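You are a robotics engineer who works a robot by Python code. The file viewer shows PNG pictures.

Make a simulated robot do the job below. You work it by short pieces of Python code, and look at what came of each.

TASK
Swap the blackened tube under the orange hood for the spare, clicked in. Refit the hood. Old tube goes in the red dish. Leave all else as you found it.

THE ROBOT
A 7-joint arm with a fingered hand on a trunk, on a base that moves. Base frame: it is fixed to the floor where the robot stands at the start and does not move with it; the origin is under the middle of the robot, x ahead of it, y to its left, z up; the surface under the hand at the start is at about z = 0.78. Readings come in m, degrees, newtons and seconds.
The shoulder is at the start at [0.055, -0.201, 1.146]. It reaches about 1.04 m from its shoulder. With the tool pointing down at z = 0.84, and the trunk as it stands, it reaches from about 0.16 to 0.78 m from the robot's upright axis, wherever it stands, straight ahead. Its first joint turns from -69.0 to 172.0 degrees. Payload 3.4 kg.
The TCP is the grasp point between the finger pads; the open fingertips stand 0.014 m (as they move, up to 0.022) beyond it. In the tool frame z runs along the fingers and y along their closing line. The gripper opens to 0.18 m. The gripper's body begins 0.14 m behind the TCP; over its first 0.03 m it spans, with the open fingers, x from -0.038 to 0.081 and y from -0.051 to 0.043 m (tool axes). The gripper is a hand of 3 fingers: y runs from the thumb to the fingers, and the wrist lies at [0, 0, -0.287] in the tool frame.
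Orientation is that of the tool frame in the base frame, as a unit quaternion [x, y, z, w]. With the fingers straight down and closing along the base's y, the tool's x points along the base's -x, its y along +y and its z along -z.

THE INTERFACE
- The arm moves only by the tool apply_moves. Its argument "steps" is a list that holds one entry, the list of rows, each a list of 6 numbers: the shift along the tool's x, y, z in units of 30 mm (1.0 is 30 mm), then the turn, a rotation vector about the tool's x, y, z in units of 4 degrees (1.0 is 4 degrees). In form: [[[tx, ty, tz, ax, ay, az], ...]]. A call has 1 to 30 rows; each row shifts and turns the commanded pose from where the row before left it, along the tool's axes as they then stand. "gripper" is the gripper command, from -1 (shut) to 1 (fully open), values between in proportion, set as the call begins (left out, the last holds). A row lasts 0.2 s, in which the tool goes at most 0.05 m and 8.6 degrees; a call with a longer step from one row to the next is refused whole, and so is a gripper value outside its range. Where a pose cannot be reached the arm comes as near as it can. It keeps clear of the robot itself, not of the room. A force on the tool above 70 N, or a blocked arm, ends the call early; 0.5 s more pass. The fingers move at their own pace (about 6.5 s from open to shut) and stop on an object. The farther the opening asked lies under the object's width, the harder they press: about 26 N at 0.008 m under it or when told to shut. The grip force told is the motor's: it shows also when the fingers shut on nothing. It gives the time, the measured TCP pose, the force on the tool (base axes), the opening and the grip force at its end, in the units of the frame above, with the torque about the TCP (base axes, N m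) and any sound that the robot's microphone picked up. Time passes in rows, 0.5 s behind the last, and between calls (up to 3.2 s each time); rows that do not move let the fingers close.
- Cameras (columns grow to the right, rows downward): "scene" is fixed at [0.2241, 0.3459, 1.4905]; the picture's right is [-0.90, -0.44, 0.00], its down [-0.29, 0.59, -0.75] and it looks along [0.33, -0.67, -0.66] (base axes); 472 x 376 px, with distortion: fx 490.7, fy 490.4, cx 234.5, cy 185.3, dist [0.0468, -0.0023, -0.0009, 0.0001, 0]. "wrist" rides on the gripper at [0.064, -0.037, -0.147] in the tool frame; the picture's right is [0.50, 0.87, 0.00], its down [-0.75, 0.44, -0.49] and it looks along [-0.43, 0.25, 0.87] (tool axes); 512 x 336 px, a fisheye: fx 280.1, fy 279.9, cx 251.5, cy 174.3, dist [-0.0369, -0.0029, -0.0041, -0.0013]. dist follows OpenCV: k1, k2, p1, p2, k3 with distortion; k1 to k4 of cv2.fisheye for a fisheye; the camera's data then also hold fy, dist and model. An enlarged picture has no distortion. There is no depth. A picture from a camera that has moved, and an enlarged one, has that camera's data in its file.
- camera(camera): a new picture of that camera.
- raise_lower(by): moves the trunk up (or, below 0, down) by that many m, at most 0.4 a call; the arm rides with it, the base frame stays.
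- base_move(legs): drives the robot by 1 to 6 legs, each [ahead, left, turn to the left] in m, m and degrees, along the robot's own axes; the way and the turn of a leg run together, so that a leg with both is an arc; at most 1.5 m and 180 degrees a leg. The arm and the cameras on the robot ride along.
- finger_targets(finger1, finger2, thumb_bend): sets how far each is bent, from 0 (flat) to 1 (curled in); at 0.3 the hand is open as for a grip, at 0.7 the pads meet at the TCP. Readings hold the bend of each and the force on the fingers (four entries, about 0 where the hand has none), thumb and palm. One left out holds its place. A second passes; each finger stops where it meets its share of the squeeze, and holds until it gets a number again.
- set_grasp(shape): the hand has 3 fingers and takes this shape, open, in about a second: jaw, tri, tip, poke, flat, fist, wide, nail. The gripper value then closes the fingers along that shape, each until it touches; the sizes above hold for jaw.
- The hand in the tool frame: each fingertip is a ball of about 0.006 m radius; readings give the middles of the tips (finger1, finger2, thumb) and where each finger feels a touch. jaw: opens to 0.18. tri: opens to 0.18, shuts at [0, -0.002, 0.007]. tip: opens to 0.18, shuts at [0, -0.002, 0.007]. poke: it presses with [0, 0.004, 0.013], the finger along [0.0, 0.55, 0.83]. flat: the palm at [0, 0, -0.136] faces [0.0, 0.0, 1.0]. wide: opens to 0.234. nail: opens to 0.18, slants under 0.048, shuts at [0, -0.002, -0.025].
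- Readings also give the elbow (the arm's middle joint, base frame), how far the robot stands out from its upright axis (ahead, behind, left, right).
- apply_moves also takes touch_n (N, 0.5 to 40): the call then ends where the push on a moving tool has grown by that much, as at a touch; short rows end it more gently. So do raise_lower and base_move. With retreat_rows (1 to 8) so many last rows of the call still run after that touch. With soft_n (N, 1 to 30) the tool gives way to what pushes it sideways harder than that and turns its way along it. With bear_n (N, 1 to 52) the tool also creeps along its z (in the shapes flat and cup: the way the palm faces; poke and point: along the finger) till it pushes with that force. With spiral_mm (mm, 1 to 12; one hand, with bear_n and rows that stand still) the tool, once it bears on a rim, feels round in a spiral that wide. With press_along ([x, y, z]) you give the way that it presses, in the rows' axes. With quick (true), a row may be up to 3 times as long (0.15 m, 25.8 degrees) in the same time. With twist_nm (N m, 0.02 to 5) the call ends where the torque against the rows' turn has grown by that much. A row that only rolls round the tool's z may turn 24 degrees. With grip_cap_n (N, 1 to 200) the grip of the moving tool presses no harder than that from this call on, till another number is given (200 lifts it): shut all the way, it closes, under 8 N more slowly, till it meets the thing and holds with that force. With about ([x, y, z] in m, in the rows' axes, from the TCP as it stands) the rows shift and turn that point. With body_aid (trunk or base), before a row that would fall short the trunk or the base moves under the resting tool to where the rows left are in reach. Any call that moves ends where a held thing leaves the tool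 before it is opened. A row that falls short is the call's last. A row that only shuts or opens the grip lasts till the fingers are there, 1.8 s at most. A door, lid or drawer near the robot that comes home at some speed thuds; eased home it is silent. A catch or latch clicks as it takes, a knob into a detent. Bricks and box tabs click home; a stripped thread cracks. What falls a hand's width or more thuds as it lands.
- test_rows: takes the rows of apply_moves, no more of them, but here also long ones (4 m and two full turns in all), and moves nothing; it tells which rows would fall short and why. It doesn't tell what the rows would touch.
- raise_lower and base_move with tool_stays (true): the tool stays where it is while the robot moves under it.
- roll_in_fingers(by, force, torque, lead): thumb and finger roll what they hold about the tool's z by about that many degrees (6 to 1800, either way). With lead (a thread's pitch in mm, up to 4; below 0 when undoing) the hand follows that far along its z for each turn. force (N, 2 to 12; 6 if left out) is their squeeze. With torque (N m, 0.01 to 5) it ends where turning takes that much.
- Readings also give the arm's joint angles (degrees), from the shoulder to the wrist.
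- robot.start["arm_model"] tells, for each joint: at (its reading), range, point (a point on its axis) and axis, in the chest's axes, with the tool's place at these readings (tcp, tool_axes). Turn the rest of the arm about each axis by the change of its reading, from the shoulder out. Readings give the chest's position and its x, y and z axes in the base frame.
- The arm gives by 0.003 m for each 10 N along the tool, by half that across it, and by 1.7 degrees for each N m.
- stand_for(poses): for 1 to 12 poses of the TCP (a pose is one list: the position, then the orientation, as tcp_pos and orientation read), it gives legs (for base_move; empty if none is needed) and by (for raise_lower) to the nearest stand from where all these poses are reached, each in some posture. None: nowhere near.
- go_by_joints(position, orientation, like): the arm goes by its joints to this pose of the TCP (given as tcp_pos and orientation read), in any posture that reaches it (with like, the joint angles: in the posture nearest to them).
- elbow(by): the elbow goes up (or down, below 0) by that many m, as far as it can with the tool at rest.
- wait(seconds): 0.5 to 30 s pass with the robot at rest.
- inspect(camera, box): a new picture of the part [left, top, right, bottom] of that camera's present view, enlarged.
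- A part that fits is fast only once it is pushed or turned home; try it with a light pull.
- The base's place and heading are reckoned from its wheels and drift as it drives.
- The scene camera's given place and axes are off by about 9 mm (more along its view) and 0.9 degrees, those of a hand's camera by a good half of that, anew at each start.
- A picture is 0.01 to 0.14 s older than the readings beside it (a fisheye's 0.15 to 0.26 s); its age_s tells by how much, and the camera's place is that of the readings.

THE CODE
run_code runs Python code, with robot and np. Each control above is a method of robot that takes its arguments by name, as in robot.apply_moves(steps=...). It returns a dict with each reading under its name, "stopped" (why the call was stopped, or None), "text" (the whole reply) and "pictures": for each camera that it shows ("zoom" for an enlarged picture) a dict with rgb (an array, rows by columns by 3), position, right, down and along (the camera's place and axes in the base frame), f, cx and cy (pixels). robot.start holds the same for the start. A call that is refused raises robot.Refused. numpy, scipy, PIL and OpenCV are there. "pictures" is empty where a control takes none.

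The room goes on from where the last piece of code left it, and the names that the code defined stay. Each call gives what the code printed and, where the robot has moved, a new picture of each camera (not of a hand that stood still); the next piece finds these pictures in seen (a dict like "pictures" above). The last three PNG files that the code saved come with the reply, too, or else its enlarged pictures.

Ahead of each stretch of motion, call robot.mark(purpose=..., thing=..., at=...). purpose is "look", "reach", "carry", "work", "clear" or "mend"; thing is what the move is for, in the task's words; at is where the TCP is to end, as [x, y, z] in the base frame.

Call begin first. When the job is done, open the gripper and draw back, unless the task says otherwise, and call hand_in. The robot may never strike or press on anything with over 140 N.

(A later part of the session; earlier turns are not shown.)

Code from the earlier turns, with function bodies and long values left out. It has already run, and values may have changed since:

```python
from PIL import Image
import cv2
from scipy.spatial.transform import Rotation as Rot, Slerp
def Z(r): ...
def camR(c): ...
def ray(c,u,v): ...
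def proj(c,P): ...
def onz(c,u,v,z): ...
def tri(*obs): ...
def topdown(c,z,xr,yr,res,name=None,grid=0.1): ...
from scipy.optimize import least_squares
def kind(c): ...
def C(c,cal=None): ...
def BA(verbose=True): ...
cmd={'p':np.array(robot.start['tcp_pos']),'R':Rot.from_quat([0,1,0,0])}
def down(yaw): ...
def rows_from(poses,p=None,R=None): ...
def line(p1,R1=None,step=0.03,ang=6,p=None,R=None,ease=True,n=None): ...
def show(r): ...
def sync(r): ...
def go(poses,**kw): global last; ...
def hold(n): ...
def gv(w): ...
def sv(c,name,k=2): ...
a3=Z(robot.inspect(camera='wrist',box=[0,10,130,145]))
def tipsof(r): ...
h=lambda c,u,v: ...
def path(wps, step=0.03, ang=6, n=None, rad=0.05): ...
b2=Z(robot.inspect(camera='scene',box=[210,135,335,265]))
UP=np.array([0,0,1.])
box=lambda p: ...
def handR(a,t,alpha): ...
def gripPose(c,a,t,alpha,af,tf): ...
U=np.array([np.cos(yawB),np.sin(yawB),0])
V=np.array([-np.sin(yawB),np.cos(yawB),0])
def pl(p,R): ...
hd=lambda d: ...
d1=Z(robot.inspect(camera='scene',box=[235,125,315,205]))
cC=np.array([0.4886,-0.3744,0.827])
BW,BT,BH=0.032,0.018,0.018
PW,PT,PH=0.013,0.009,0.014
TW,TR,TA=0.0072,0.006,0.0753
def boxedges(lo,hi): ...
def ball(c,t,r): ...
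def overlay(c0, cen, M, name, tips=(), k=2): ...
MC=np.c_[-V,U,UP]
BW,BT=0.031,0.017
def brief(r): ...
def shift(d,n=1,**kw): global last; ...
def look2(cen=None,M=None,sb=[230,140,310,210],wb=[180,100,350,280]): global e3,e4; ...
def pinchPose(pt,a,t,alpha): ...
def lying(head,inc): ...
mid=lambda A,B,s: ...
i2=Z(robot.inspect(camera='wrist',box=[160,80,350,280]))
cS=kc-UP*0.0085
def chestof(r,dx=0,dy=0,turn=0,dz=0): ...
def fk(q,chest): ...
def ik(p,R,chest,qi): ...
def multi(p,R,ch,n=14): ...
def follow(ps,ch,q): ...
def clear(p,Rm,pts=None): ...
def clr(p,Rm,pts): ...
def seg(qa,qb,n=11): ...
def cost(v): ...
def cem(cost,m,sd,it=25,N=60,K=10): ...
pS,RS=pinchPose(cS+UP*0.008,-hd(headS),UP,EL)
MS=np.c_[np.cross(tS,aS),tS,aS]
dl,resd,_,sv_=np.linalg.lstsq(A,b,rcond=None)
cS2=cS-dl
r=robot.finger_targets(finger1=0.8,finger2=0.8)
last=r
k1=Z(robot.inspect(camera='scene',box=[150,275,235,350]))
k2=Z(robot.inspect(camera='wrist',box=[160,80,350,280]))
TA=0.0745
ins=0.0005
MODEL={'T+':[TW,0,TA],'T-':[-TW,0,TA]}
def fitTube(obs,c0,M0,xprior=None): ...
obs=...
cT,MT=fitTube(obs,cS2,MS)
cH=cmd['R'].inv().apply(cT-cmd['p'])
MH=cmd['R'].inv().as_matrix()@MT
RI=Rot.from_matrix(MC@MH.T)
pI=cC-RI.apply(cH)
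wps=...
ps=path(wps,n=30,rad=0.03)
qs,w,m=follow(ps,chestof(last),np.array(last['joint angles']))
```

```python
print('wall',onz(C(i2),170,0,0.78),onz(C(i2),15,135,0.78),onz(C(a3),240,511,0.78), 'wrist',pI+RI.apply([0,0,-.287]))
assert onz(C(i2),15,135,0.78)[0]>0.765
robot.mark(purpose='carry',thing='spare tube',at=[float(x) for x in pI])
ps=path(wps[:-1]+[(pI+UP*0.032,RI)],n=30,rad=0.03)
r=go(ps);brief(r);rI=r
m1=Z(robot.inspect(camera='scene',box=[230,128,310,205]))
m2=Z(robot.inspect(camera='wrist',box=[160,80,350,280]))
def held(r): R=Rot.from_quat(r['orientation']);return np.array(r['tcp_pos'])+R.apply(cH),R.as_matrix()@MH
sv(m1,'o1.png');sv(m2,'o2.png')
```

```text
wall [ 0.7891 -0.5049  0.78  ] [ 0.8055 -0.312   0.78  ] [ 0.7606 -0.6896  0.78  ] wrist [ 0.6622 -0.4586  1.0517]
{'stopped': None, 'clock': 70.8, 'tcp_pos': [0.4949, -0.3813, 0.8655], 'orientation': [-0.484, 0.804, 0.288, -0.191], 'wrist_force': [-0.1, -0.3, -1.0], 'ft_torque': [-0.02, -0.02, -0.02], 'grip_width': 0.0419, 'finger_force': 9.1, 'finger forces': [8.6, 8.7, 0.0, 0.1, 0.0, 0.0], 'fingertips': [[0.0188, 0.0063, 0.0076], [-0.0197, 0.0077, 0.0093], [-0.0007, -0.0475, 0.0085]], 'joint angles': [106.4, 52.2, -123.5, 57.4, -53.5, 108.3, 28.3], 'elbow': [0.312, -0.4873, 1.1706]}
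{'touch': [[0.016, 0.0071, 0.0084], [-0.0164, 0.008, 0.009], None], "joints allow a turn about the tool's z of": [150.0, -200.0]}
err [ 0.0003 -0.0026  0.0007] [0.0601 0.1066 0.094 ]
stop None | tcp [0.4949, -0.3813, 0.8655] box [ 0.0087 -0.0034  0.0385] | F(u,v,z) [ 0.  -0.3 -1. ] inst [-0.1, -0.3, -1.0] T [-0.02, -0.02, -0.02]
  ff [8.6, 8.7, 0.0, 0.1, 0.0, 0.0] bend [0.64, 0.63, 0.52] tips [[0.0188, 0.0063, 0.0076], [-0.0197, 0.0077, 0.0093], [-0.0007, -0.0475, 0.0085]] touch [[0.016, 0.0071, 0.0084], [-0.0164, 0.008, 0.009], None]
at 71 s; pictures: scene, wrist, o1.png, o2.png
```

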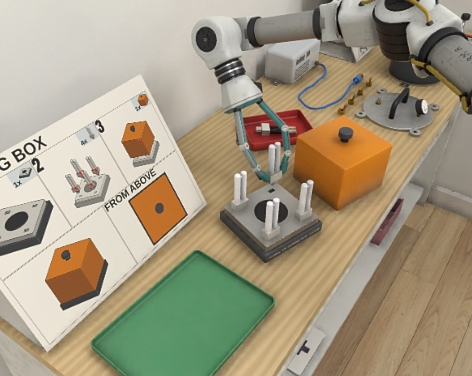

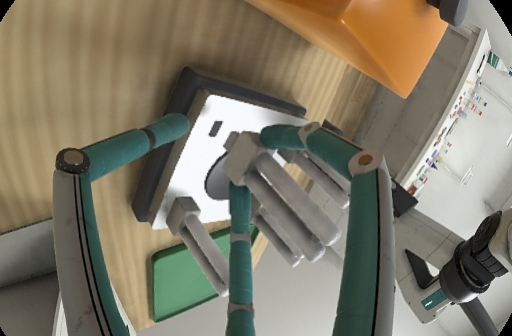

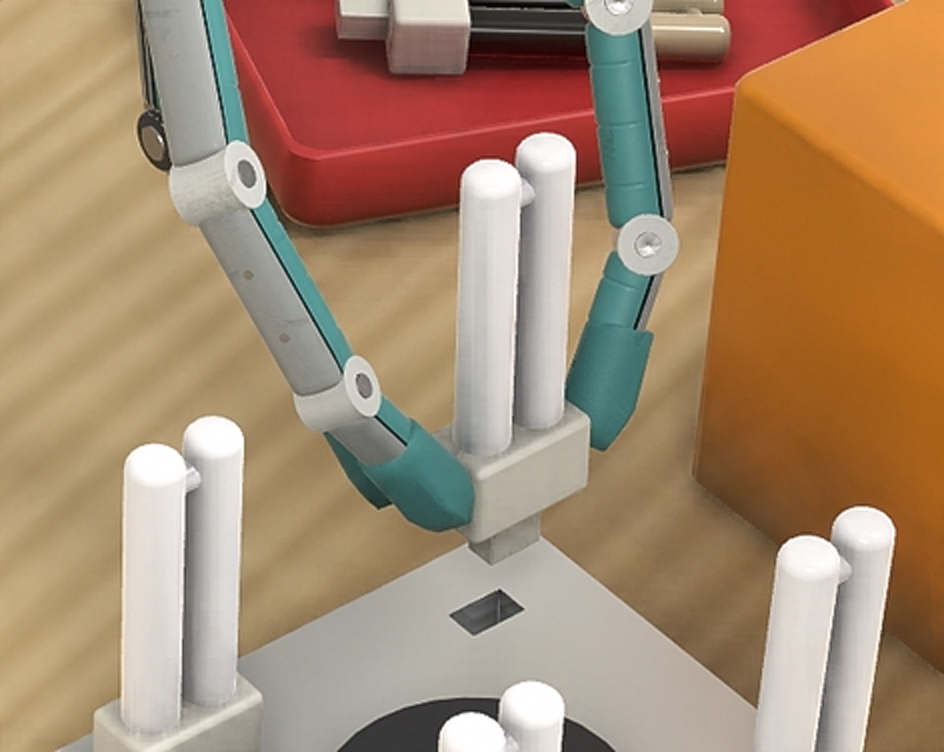

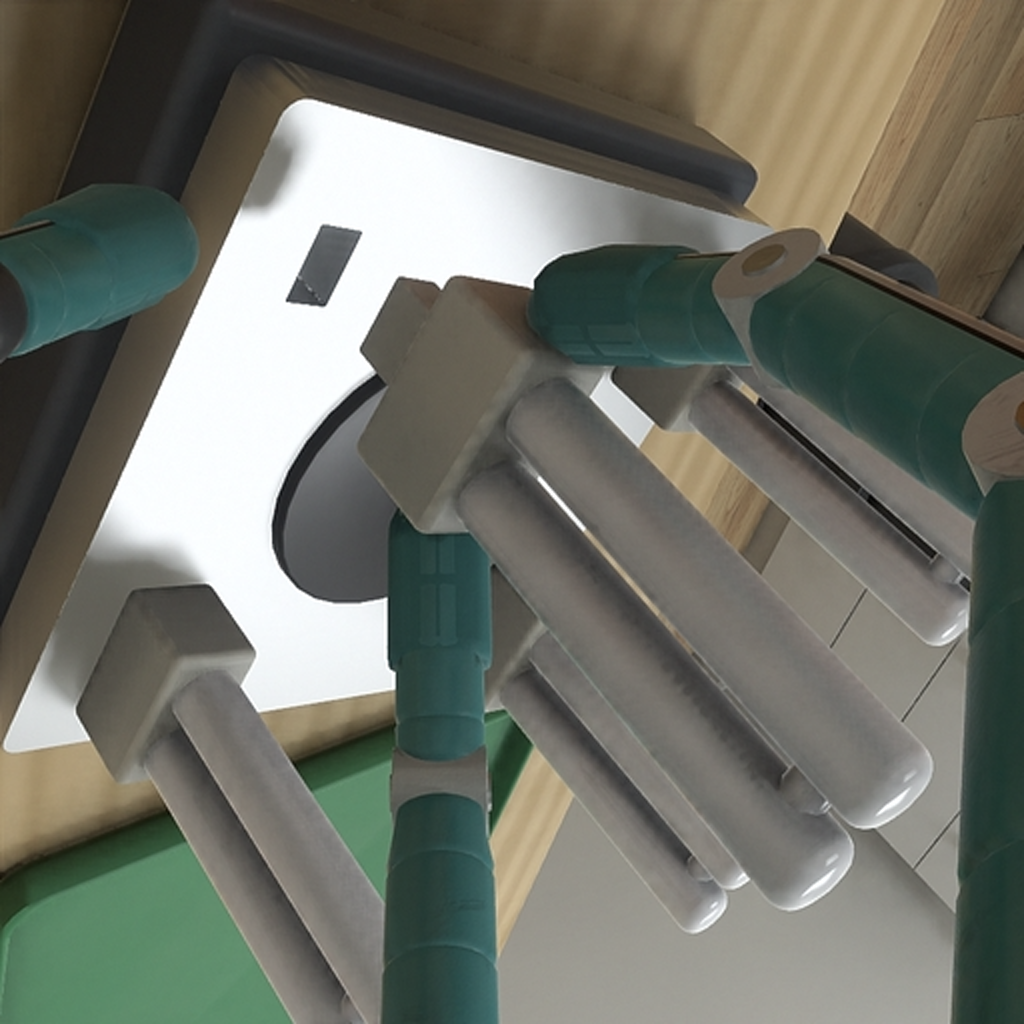

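```python
m3=Z(robot.inspect(camera='wrist',box=[200,110,280,190]));sv(m3,'g1.png')
m4=Z(robot.inspect(camera='scene',box=[240,160,305,210]));sv(m4,'g2.png')
```

```text
at 71 s; pictures: g1.png, g2.png
```

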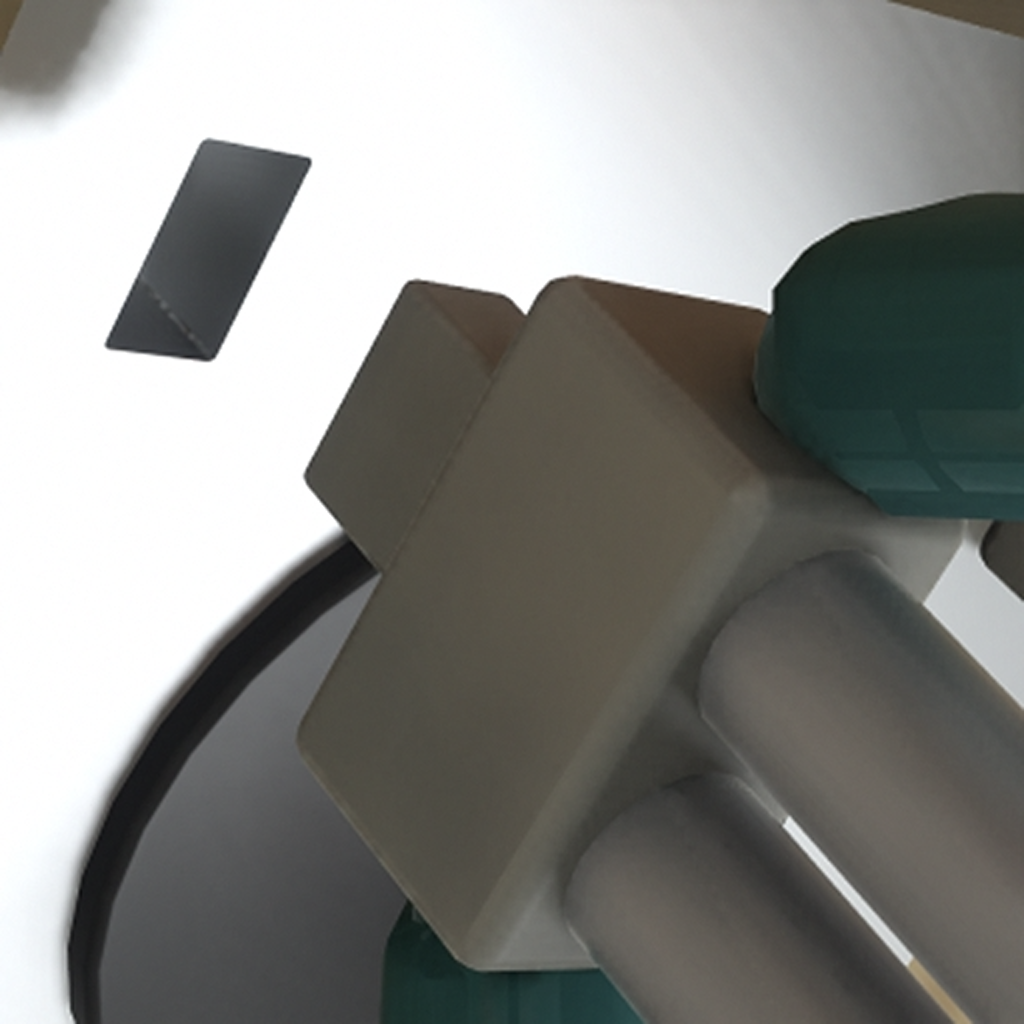

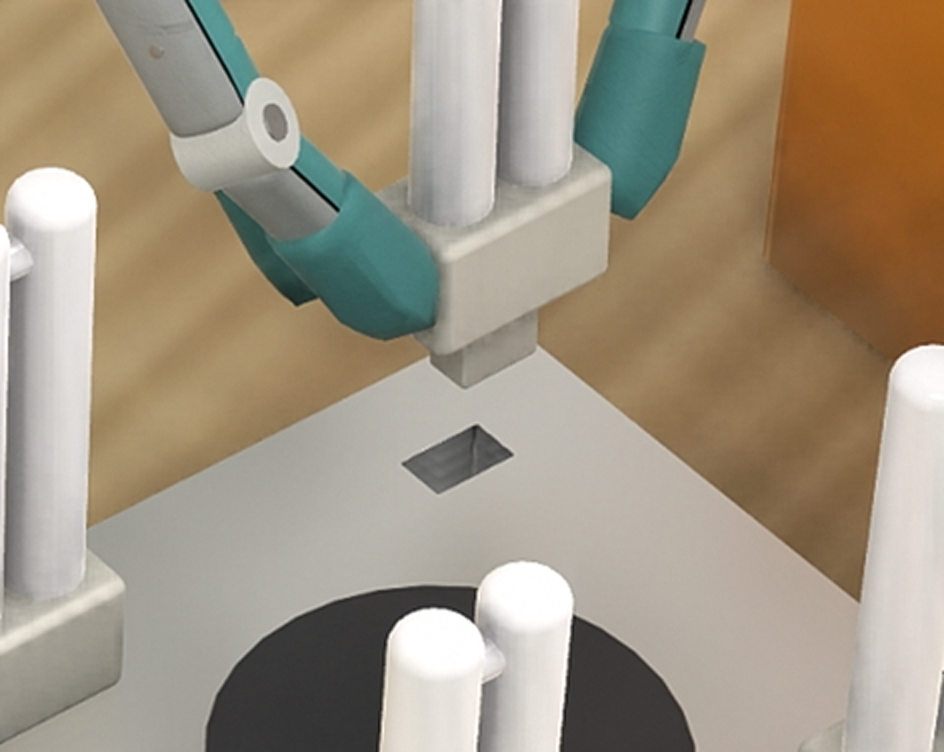

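```python
PW=0.014;PT=0.008;PH=0.0135
for sw,a_ in((1,'+'),(-1,'-')):
    for st_,b_ in((1,'+'),(-1,'-')): MODEL['P'+a_+b_]=[sw*(PW/2-.0002),st_*(PT/2-.0002),-BH/2-PH]
zP=0.818
SK={k:onz(C(m4),(u-.5)/2,(v-.5)/2,zP) for k,(u,v) in {'++':(479,424),'+-':(514,454),'--':(439,494),'-+':(401,463)}.items()}
sC=np.mean(list(SK.values()),0);print(sC,box(sC)-box(cC),[box(v)-box(sC) for v in SK.values()])
SK['Bin']=onz(C(m1),807/2,565/2,0.9023);SK['Aout']=onz(C(b2),458/2,399/2,0.9023);SK['plD']=onz(C(b2),194/2,415/2,zP)
def relfit(stat,obs,c0,M0):
    def wc(c,x):
        c=C(c)
        if kind_(c): return c
        o=dict(c);Rx=Rot.from_rotvec(x[9:12]);o['position']=c['position']+x[6:9]
        for k in('right','down','along'):o[k]=Rx.apply(c[k])
        return o
    kind_=lambda c:c['position'][2]>1.4
    def f(x):
        M=Rot.from_rotvec(x[3:6]).as_matrix()@M0;o=[x[6:9]*1000/15,np.degrees(x[9:12])/2]
        for c,k,u,v,wt in stat:
            oo,d=ray(wc(c,x),(u-.5)/2,(v-.5)/2);w=SK[k]-oo;o.append((w-d*(w@d))*1000*wt)
        for c,k,u,v,wt in obs:
            oo,d=ray(wc(c,x),(u-.5)/2,(v-.5)/2);w=c0+x[:3]+M@MODEL[k]-oo;o.append((w-d*(w@d))*1000*wt)
        return np.concatenate(o)
    s=least_squares(f,np.zeros(12),x_scale=.001);print('res',np.linalg.norm(s.fun.reshape(-1,3),axis=1).round(2),'camshift',s.x[6:9],np.degrees(s.x[9:]))
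    c=c0+s.x[:3];M=Rot.from_rotvec(s.x[3:6]).as_matrix()@M0
    rv=np.degrees(Rot.from_matrix(M@MC.T).as_rotvec());tip=c+M@[0,0,-BH/2-PH]
    print('post tip - socket (u,v,z)',box(tip)-box(sC),'rot about u,v,z',np.round([rv@U,rv@V,rv[2]],2));return c,M,tip,s.x[6:9]
stat=[(m3,'++',205,137,1),(m3,'+-',313,158,1),(m3,'--',213,362,1),(m3,'-+',103,348,1),(m2,'Bin',942,619,.3),(m2,'Aout',700,908,.3),(m2,'plD',5,749,.3)]
obs=[(m3,'P++',410,279,1),(m3,'P+-',510,295,1),(m3,'P-+',303,476,1),(m4,'P--',465,388,1),(m4,'P+-',536,350,1),(m4,'P-+',430,361,1),
 (m1,'T-',490,190,.5),(m1,'T+',546,163,.5),(m2,'T+',873,769,.5),(m2,'T-',798,855,.5),
 (m3,'B++-',560,277,.5),(m3,'B-+-',297,745,.5),(m3,'B-++',468,968,.5),(m4,'B---',446,354,.5),(m4,'B+--',607,268,.5),(m4,'B+-+',610,173,.5)]
cT,MT,tipT,dcam=relfit(stat,obs,*held(last))
```

```text
[ 0.4884 -0.3754  0.818 ] [ 0.0003 -0.001  -0.009 ] [array([ 0.004 , -0.0073,  0.    ]), array([-0.004 , -0.0072,  0.    ]), array([-0.0042,  0.0072,  0.    ]), array([0.0042, 0.0073, 0.    ])]
res [0.16 0.25 0.2  0.19 0.14 0.2  0.17 0.12 0.29 0.06 0.15 0.13 0.1  0.28 0.09 0.21 0.16 0.27 0.1  0.25 0.19 0.37 0.24 0.17 0.04] camshift [ 0.002  -0.0013 -0.0004] [-0.3125  0.3476  0.1967]
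post tip - socket (u,v,z) [-0.0006 -0.0028  0.0186] rot about u,v,z [-1.93  0.97  0.02]
at 71 s; pictures: none, as the robot has not moved
```

```python
def correct(M,tip,target,n,**kw):
    sync(last);dR=Rot.from_matrix(MC@M.T);tipR=tip-dcam
    p1=tipR+(target-tip)+dR.apply(cmd['p']-tipR)
    return go(line(p1,dR*cmd['R'],n=n)+[(p1,dR*cmd['R'])],**kw)
r=correct(MT,tipT,sC+UP*0.003,5);brief(r);print([box(t) for t in tipsof(r)])
def shots():
    global m1,m2,m3,m4
    m1=Z(robot.inspect(camera='scene',box=[230,128,310,205]));m2=Z(robot.inspect(camera='wrist',box=[160,80,350,280]))
    m3=Z(robot.inspect(camera='wrist',box=[200,110,280,190]));m4=Z(robot.inspect(camera='scene',box=[240,160,305,210]))
    a=cv2.resize(m1['rgb'],None,fx=2,fy=2,interpolation=cv2.INTER_CUBIC);b=cv2.resize(m2['rgb'],None,fx=2,fy=2,interpolation=cv2.INTER_CUBIC)
    o=np.zeros((1024,1024+500,3),np.uint8);o[:,:1024]=b;o[:752,1024:]=a[:,224:724];Image.fromarray(o).save('o2.png');sv(m3,'g1.png');sv(m4,'g2.png')
shots()
```

```text
{'stopped': None, 'clock': 72.3, 'tcp_pos': [0.4962, -0.3799, 0.8498], 'orientation': [-0.492, 0.804, 0.287, -0.172], 'wrist_force': [0.0, 0.7, -0.2], 'ft_torque': [0.01, -0.03, -0.01], 'grip_width': 0.0419, 'finger_force': 9.3, 'finger forces': [8.7, 8.7, 0.0, 0.0, 0.0, 0.0], 'fingertips': [[0.0188, 0.0063, 0.0076], [-0.0197, 0.0077, 0.0093], [-0.0007, -0.0475, 0.0085]], 'joint angles': [105.2, 53.3, -122.7, 58.5, -53.6, 105.4, 27.2], 'elbow': [0.308, -0.4953, 1.1635]}
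{'touch': [[0.0167, 0.007, 0.0082], [-0.0158, 0.007, 0.0093], None], "joints allow a turn about the tool's z of": [150.0, -200.0]}
err [ 0.0004 -0.0002 -0.0002] [-0.1668 -0.3482  0.1455]
stop None | tcp [0.4962, -0.3799, 0.8498] box [ 0.0092 -0.0016  0.0228] | F(u,v,z) [-0.3  0.6 -0.2] inst [0.0, 0.7, -0.2] T [0.01, -0.03, -0.01]
  ff [8.7, 8.7, 0.0, 0.0, 0.0, 0.0] bend [0.64, 0.63, 0.52] tips [[0.0188, 0.0063, 0.0076], [-0.0197, 0.0077, 0.0093], [-0.0007, -0.0475, 0.0085]] touch [[0.0167, 0.007, 0.0082], [-0.0158, 0.007, 0.0093], None]
[array([ 0.0466, -0.0624,  0.8478]), array([ 0.0451, -0.0239,  0.8476]), array([ 0.0881, -0.0434,  0.8133])]
at 72 s; pictures: scene, wrist, o2.png, g1.png, g2.png
```

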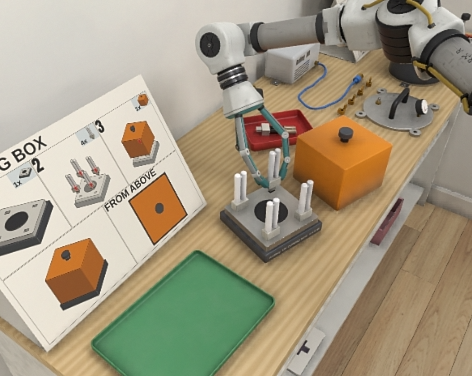

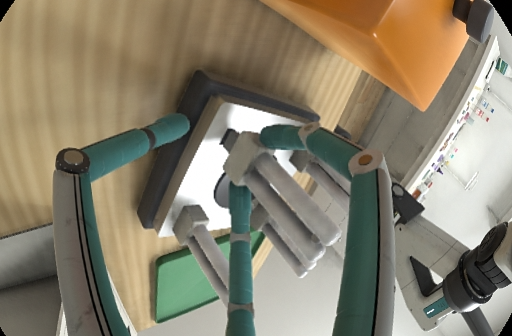

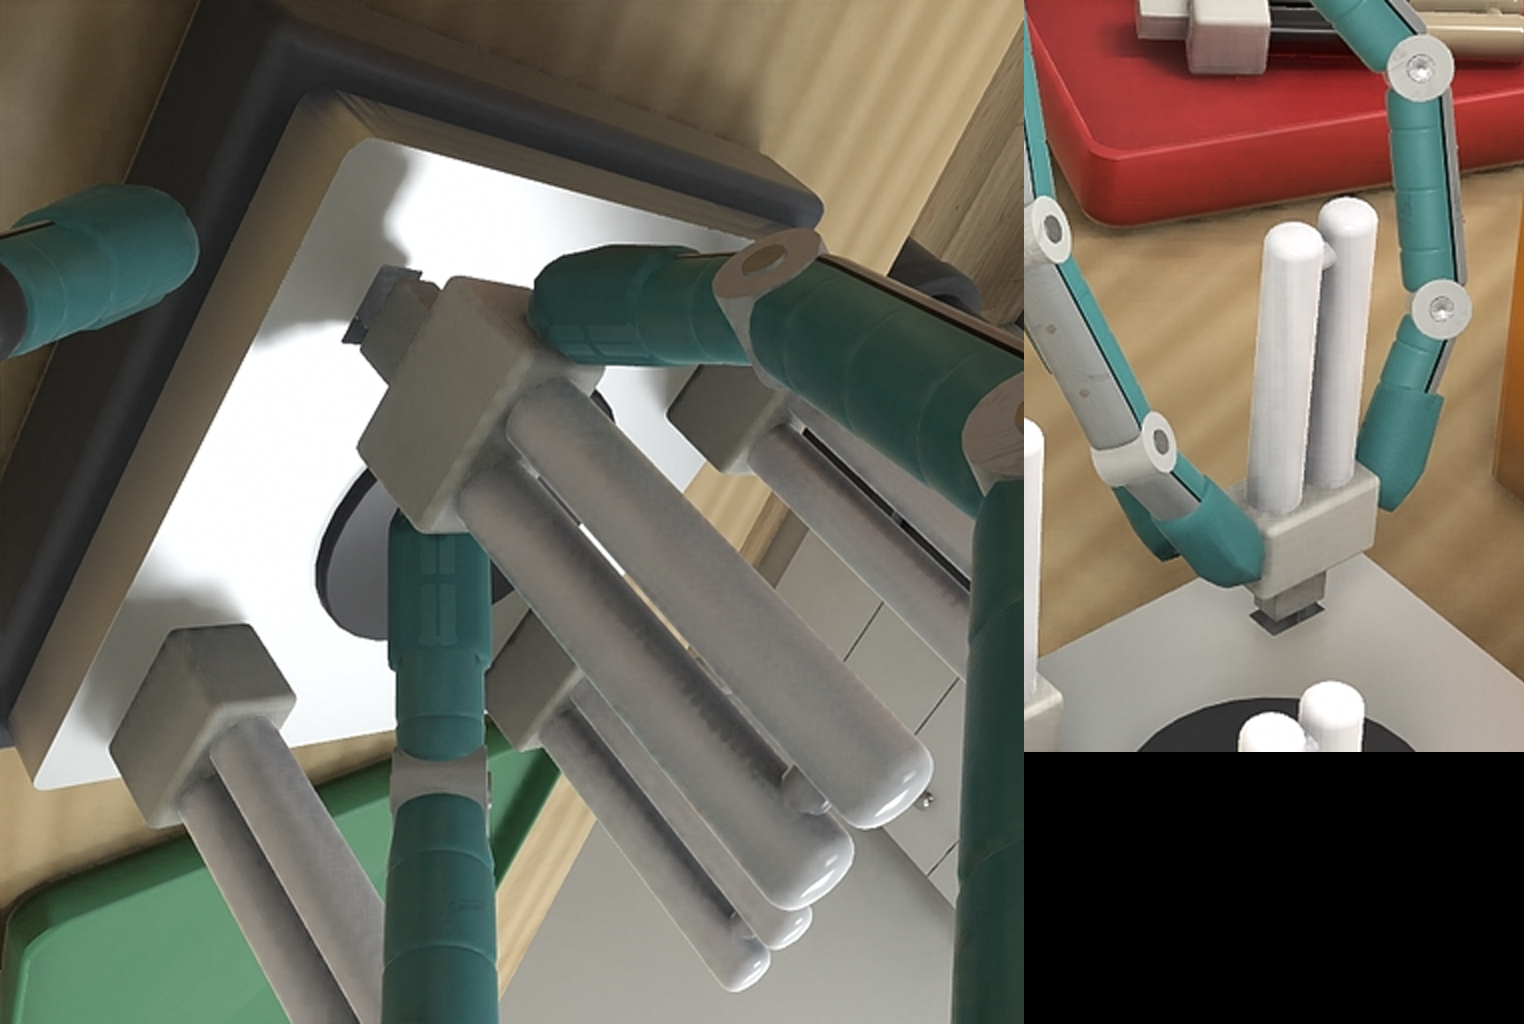

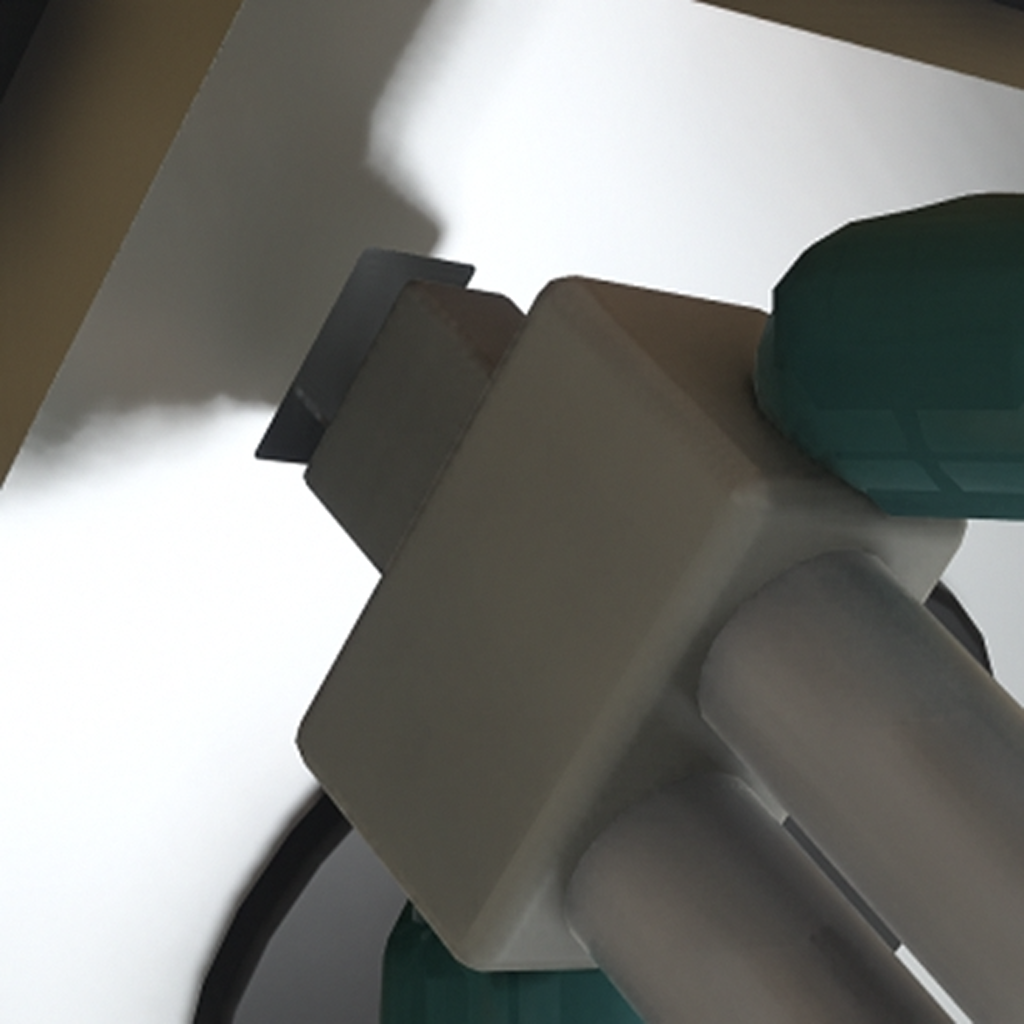

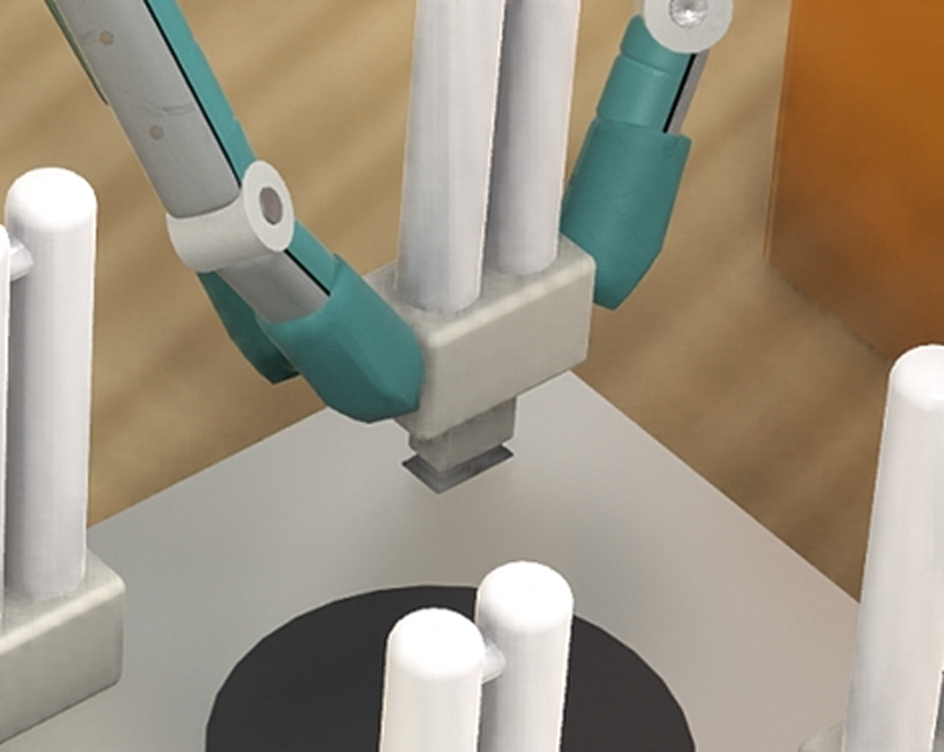

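```python
stat=[(m3,'++',367,247,1),(m3,'+-',476,266,1),(m3,'-+',253,458,1),(m2,'Aout',744,967,.3),(m2,'plD',36,787,.3)]
obs=[(m3,'P++',410,279,1),(m3,'P+-',510,295,1),(m3,'P-+',303,476,1),(m4,'P--',441,474,1),(m4,'P+-',513,437,1),(m4,'P-+',408,447,1),
 (m1,'T-',1292-800,250,.5),(m1,'T+',1348-800,226,.5),(m2,'T+',873,769,.5),(m2,'T-',798,855,.5),
 (m3,'B++-',560,277,.5),(m3,'B-+-',297,745,.5),(m3,'B-++',468,968,.5),(m4,'B---',426,440,.5),(m4,'B+--',587,357,.5),(m4,'B+-+',594,262,.5)]
cT,MT,tipT,dcam=relfit(stat,obs,*held(last))
```

```text
res [0.17 0.35 0.44 0.09 0.31 0.1  0.25 0.17 0.26 0.27 0.31 0.35 0.24 0.18 0.14 0.23 0.11 0.25 0.13 0.36 0.15 0.2  0.14] camshift [-0.     -0.002   0.0014] [-0.4258  0.5627  0.0191]
post tip - socket (u,v,z) [-0.0002 -0.0003  0.0033] rot about u,v,z [ 0.18  0.25 -0.17]
at 72 s; pictures: none, as the robot has not moved
```

```python
sync(last);pa=cmd['p']+U*0.0002+V*0.0003
robot.mark(purpose='work',thing='spare tube',at=[float(x) for x in pa-UP*0.018])
ps=[(pa-UP*z,cmd['R']) for z in [0.001,0.002,0.003,0.004,0.005,0.0065,0.008,0.0095,0.011,0.0125,0.014,0.0155,0.017]]
r=go(ps,touch_n=2.5);brief(r);print([box(t) for t in tipsof(r)]);shots()
```

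```text
{'stopped': "stopped in row 13: the force on the tool changed by as much as was asked; the commanded pose now lies on the row's line, as far along as the tool got", 'clock': 75.7, 'tcp_pos': [0.4966, -0.3773, 0.8341], 'orientation': [-0.492, 0.804, 0.287, -0.172], 'wrist_force': [1.5, 1.2, -0.2], 'ft_torque': [-0.03, 0.02, -0.01], 'grip_width': 0.042, 'finger_force': 9.0, 'finger forces': [8.2, 9.5, 0.0, 0.0, 0.0, 0.0], 'fingertips': [[0.0188, 0.0063, 0.0076], [-0.0197, 0.0077, 0.0093], [-0.0007, -0.0475, 0.0085]], 'joint angles': [104.4, 52.7, -124.6, 58.2, -52.5, 103.5, 26.2], 'elbow': [0.3111, -0.4922, 1.1612]}
{'touch': [[0.0144, 0.0075, 0.0083], [-0.0173, 0.0072, 0.0091], None], "joints allow a turn about the tool's z of": [150.0, -200.0], 'heard': 'snap', 'stopped in row 13': "the force on the tool changed by as much as was asked; the commanded pose now lies on the row's line, as far along as the tool got"}
err [0.0001 0.0024 0.0013] [0. 0. 0.]
stop stopped in row 13: the force on the tool changed by as much as was asked; the commanded pose now lies on the row's line, as far along as the tool got | tcp [0.4966, -0.3773, 0.8341] box [0.0085 0.0009 0.0071] | F(u,v,z) [ 0.8  1.7 -0.2] inst [1.5, 1.2, -0.2] T [-0.03, 0.02, -0.01]
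  ff [8.2, 9.5, 0.0, 0.0, 0.0, 0.0] bend [0.64, 0.63, 0.52] tips [[0.0188, 0.0063, 0.0076], [-0.0197, 0.0077, 0.0093], [-0.0007, -0.0475, 0.0085]] touch [[0.0144, 0.0075, 0.0083], [-0.0173, 0.0072, 0.0091], None]
   {'heard': 'snap', 'stopped in row 13': "the force on the tool changed by as much as was asked; the commanded pose now lies on the row's line, as far along as the tool got"}
[array([ 0.0458, -0.0599,  0.8321]), array([ 0.0443, -0.0214,  0.8319]), array([ 0.0874, -0.0409,  0.7976])]
at 76 s; pictures: scene, wrist, o2.png, g1.png, g2.png
```

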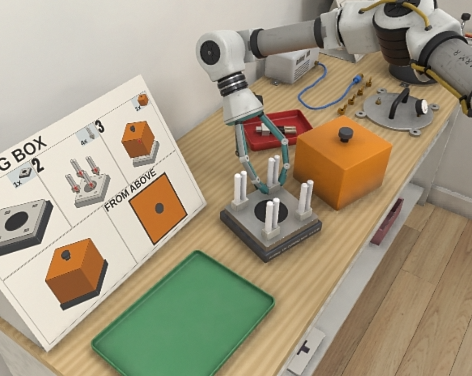

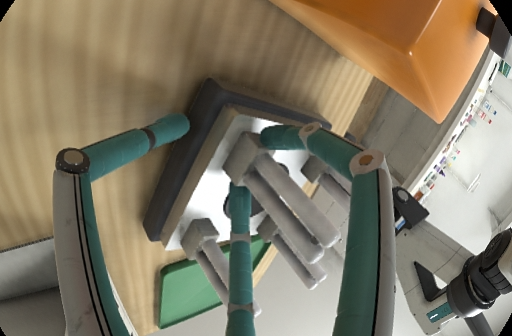

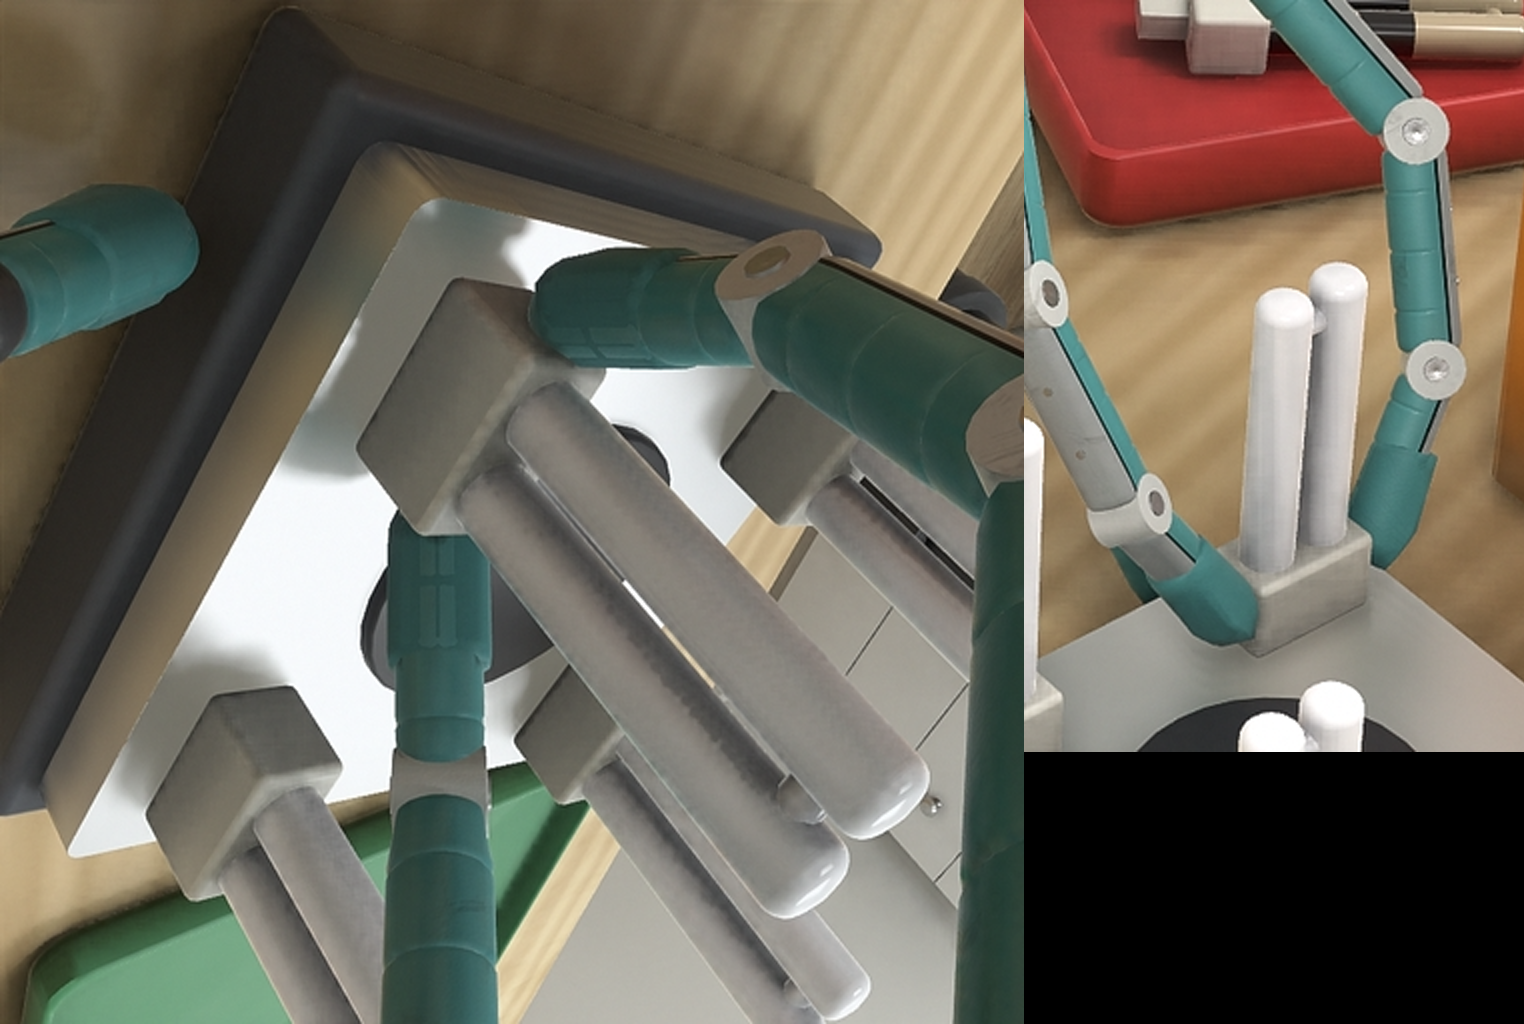

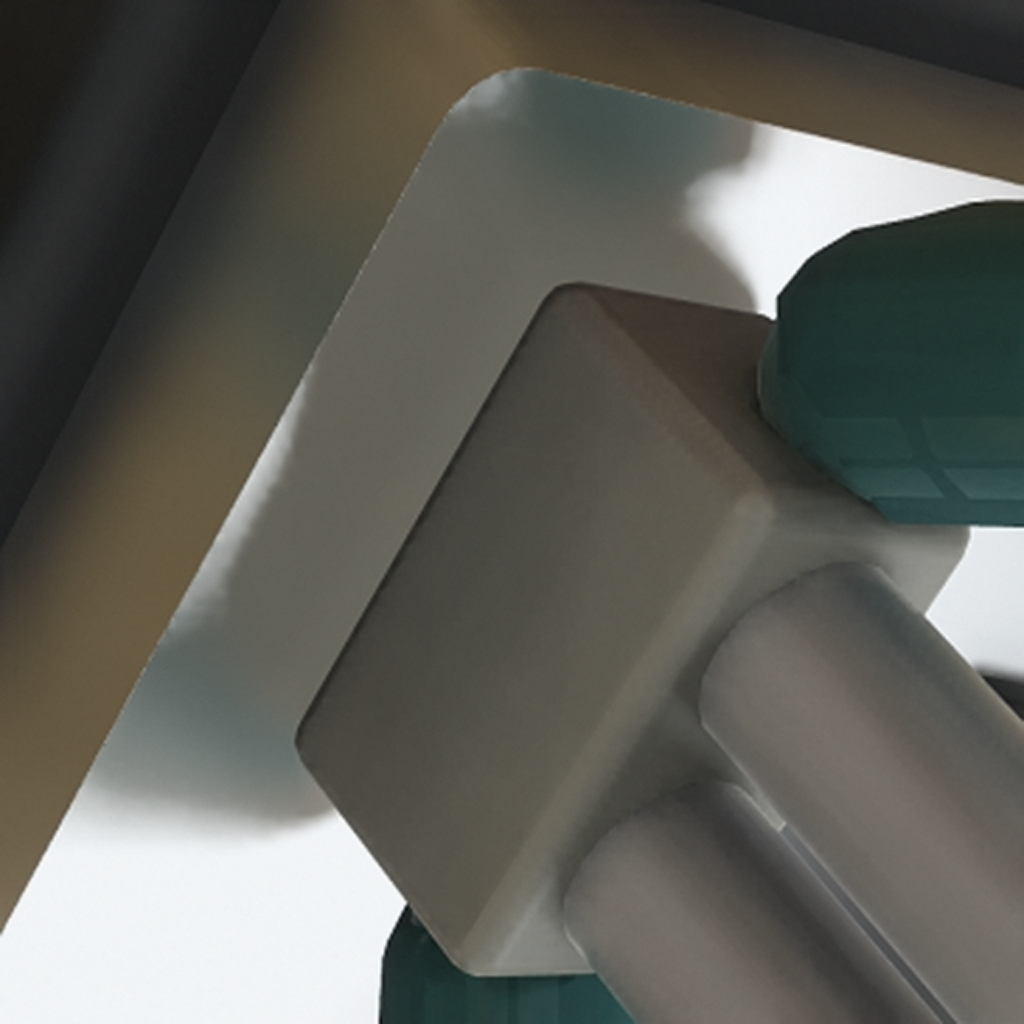

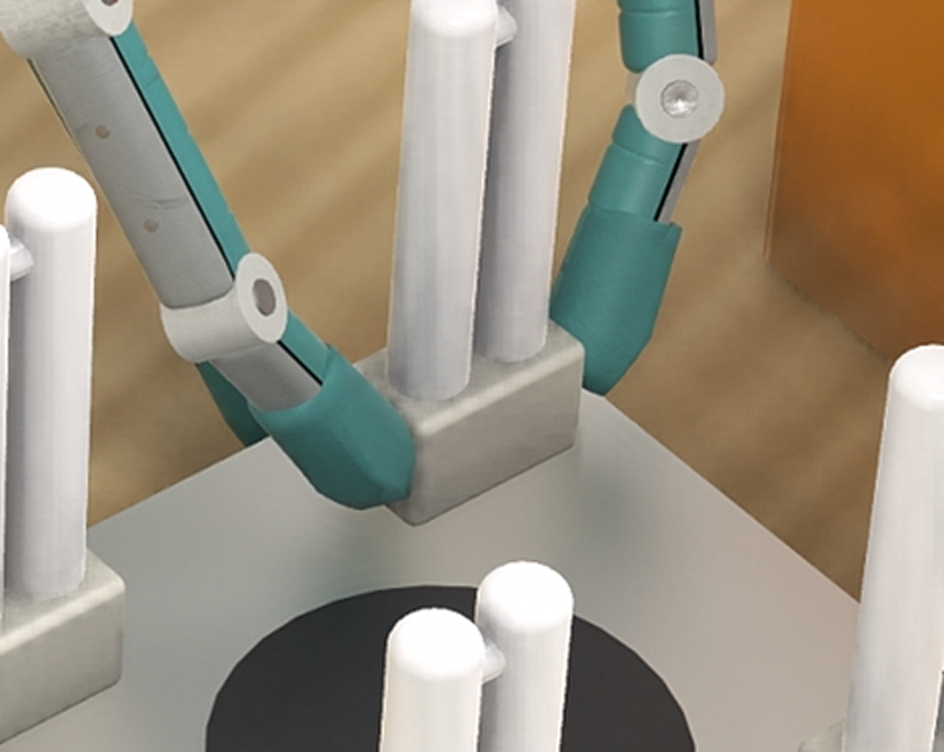

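```python
sync(last)
ref=Z(robot.inspect(camera='scene',box=[235,125,315,205]))
r=shift(-UP*0.004+U*0.0015+V*0.0005,n=3)
prs=Z(robot.inspect(camera='scene',box=[235,125,315,205]))
Fz=r['wrist_force'][2]
if not r['stopped'] and Fz>1:
    k=max((Fz+0.2)/0.004,1100);up=(Fz+1.9)/k;print(k,up)
    ps=line(cmd['p']+UP*up-U*0.0015,n=4,ease=False);ps+=[ps[-1]]*3
    r=go(ps);brief(r)
pul=Z(robot.inspect(camera='scene',box=[235,125,315,205]))
im=np.hstack([cv2.resize(c['rgb'],None,fx=2,fy=2,interpolation=cv2.INTER_CUBIC)[240:700,300:600] for c in(d1,ref,prs,pul)])
cv2.line(im,(0,41),(1200,41),(255,0,0),1);cv2.line(im,(0,420),(1200,420),(255,0,0),1);Image.fromarray(im).save('cmp.png')
```

```text
stop None | tcp [0.4964, -0.3781, 0.8324] box [0.0086 0.0001 0.0054] | F(u,v,z) [ 0.5 -0.6  4.6] inst [0.2, -0.8, 4.6] T [0.03, 0.05, 0.0]
  ff [9.2, 9.1, 0.0, 0.0, 0.1, 0.1] bend [0.63, 0.63, 0.52] tips [[0.0186, 0.0093, 0.0082], [-0.0201, 0.0089, 0.0084], [-0.0007, -0.0475, 0.0085]] touch [[0.016, 0.0094, 0.0077], [-0.0161, 0.0085, 0.0094], None]
  tips box [array([-0.0041, -0.0182,  0.0048]), array([-0.0032,  0.0205,  0.0047]), array([ 0.04  ,  0.0005, -0.0313])]
1200.0 0.005416666666666667
{'stopped': None, 'clock': 78.2, 'tcp_pos': [0.4967, -0.3769, 0.8334], 'orientation': [-0.492, 0.804, 0.288, -0.172], 'wrist_force': [0.4, -2.3, -1.6], 'ft_torque': [-0.06, -0.02, 0.03], 'grip_width': 0.0423, 'finger_force': 8.2, 'finger forces': [8.7, 8.1, 0.1, 0.0, 0.0, 0.0], 'fingertips': [[0.0197, 0.007, 0.0085], [-0.0196, 0.0069, 0.008], [-0.0007, -0.0475, 0.0085]], 'joint angles': [104.3, 52.6, -124.4, 58.2, -52.5, 103.6, 26.4], 'elbow': [0.3077, -0.4918, 1.1628]}
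{'mean force': [1.08, -0.66, -1.33], 'touch': [[0.0152, 0.0071, 0.0075], [-0.0159, 0.008, 0.008], None], "joints allow a turn about the tool's z of": [150.0, -200.0]}
err [-0.0001 -0.     -0.0021] [ 0.0921  0.0563 -0.0197]
stop None | tcp [0.4967, -0.3769, 0.8334] box [0.0084 0.0013 0.0064] | F(u,v,z) [ 1.3 -0.1 -1.3] inst [0.4, -2.3, -1.6] T [-0.06, -0.02, 0.03]
  ff [8.7, 8.1, 0.1, 0.0, 0.0, 0.0] bend [0.64, 0.63, 0.52] tips [[0.0197, 0.007, 0.0085], [-0.0196, 0.0069, 0.008], [-0.0007, -0.0475, 0.0085]] touch [[0.0152, 0.0071, 0.0075], [-0.0159, 0.008, 0.008], None]
at 78 s; pictures: scene, wrist, cmp.png
```

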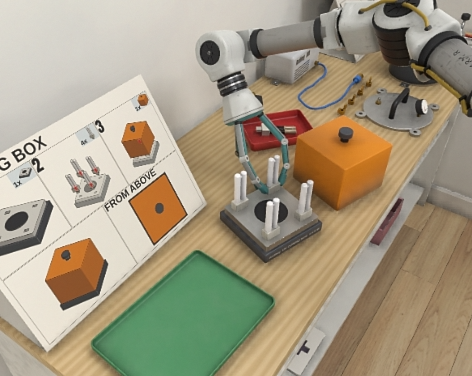

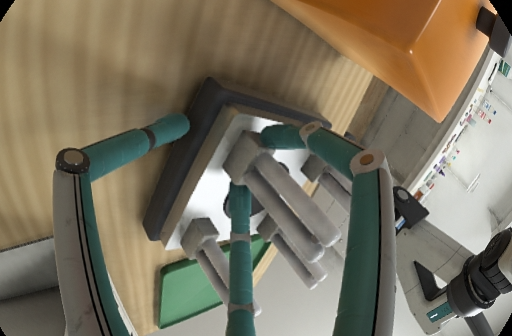

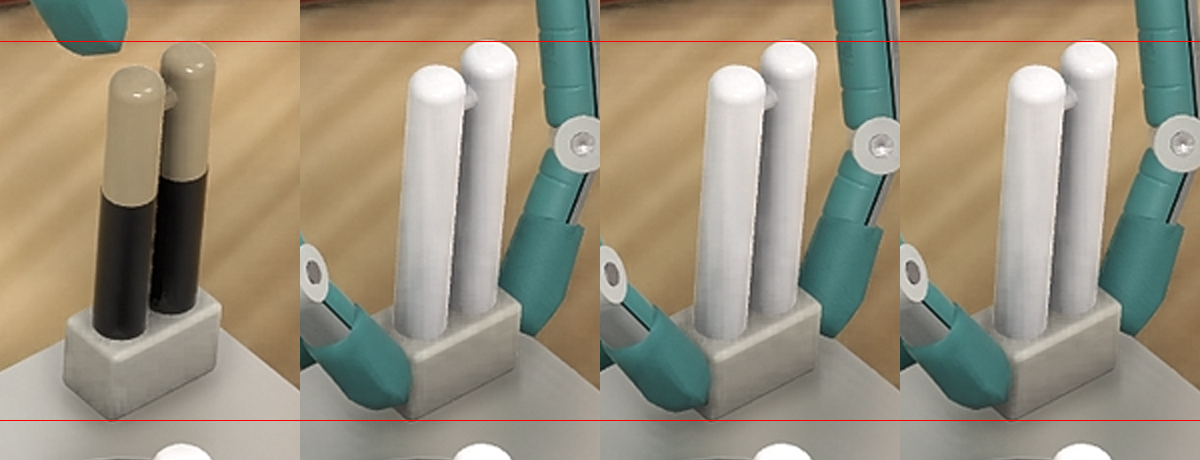

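```python
robot.mark(purpose='clear',thing='spare tube',at=[float(x) for x in cmd['p']+UP*0.13])
r=shift(-UP*0.005+U*0.003,n=2)
r=robot.finger_targets(finger1=0.59,finger2=0.59);last=r;brief(r);print([box(t)-box(cC) for t in tipsof(r)])
rel=Z(robot.inspect(camera='scene',box=[235,125,315,205]))
im=np.hstack([cv2.resize(c['rgb'],None,fx=2,fy=2,interpolation=cv2.INTER_CUBIC)[240:700,250:700] for c in(d1,rel)])
cv2.line(im,(0,41),(1200,41),(255,0,0),1);cv2.line(im,(0,420),(1200,420),(255,0,0),1);Image.fromarray(im).save('cmp.png')
n1=Z(robot.inspect(camera='scene',box=[285,105,400,215]));sv(n1,'n1.png')
```

```text
stop None | tcp [0.4972, -0.3784, 0.8316] box [0.0095 0.0002 0.0046] | F(u,v,z) [-1.1 -0.2  5.4] inst [-1.1, 0.3, 5.4] T [0.03, 0.09, -0.04]
  ff [9.5, 8.9, 0.1, 0.0, 0.0, 0.1] bend [0.63, 0.63, 0.52] tips [[0.0195, 0.008, 0.008], [-0.0198, 0.0094, 0.0091], [-0.0007, -0.0475, 0.0085]] touch [[0.0153, 0.0085, 0.0083], [-0.0163, 0.0091, 0.0082], None]
  tips box [array([-0.0021, -0.0191,  0.0033]), array([-0.0032,  0.0202,  0.0036]), array([ 0.0409,  0.0006, -0.032 ])]
stop None | tcp [0.4982, -0.3778, 0.8292] box [0.0101 0.0012 0.0022] | F(u,v,z) [ 0.2 -0.2  1.2] inst [-0.1, -0.2, -0.1] T [0.0, -0.01, 0.02]
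  ff [0.1, 0.0, 0.0, 0.1, 0.0, 0.0] bend [0.59, 0.59, 0.52] tips [[0.0278, 0.0147, 0.0083], [-0.0285, 0.016, 0.0065], [-0.0007, -0.0475, 0.0085]] touch None
[array([-0.007 , -0.0263,  0.0049]), array([-0.0059,  0.0299,  0.0075]), array([ 0.0416,  0.0016, -0.0344])]
at 80 s; pictures: scene, wrist, cmp.png, n1.png
```

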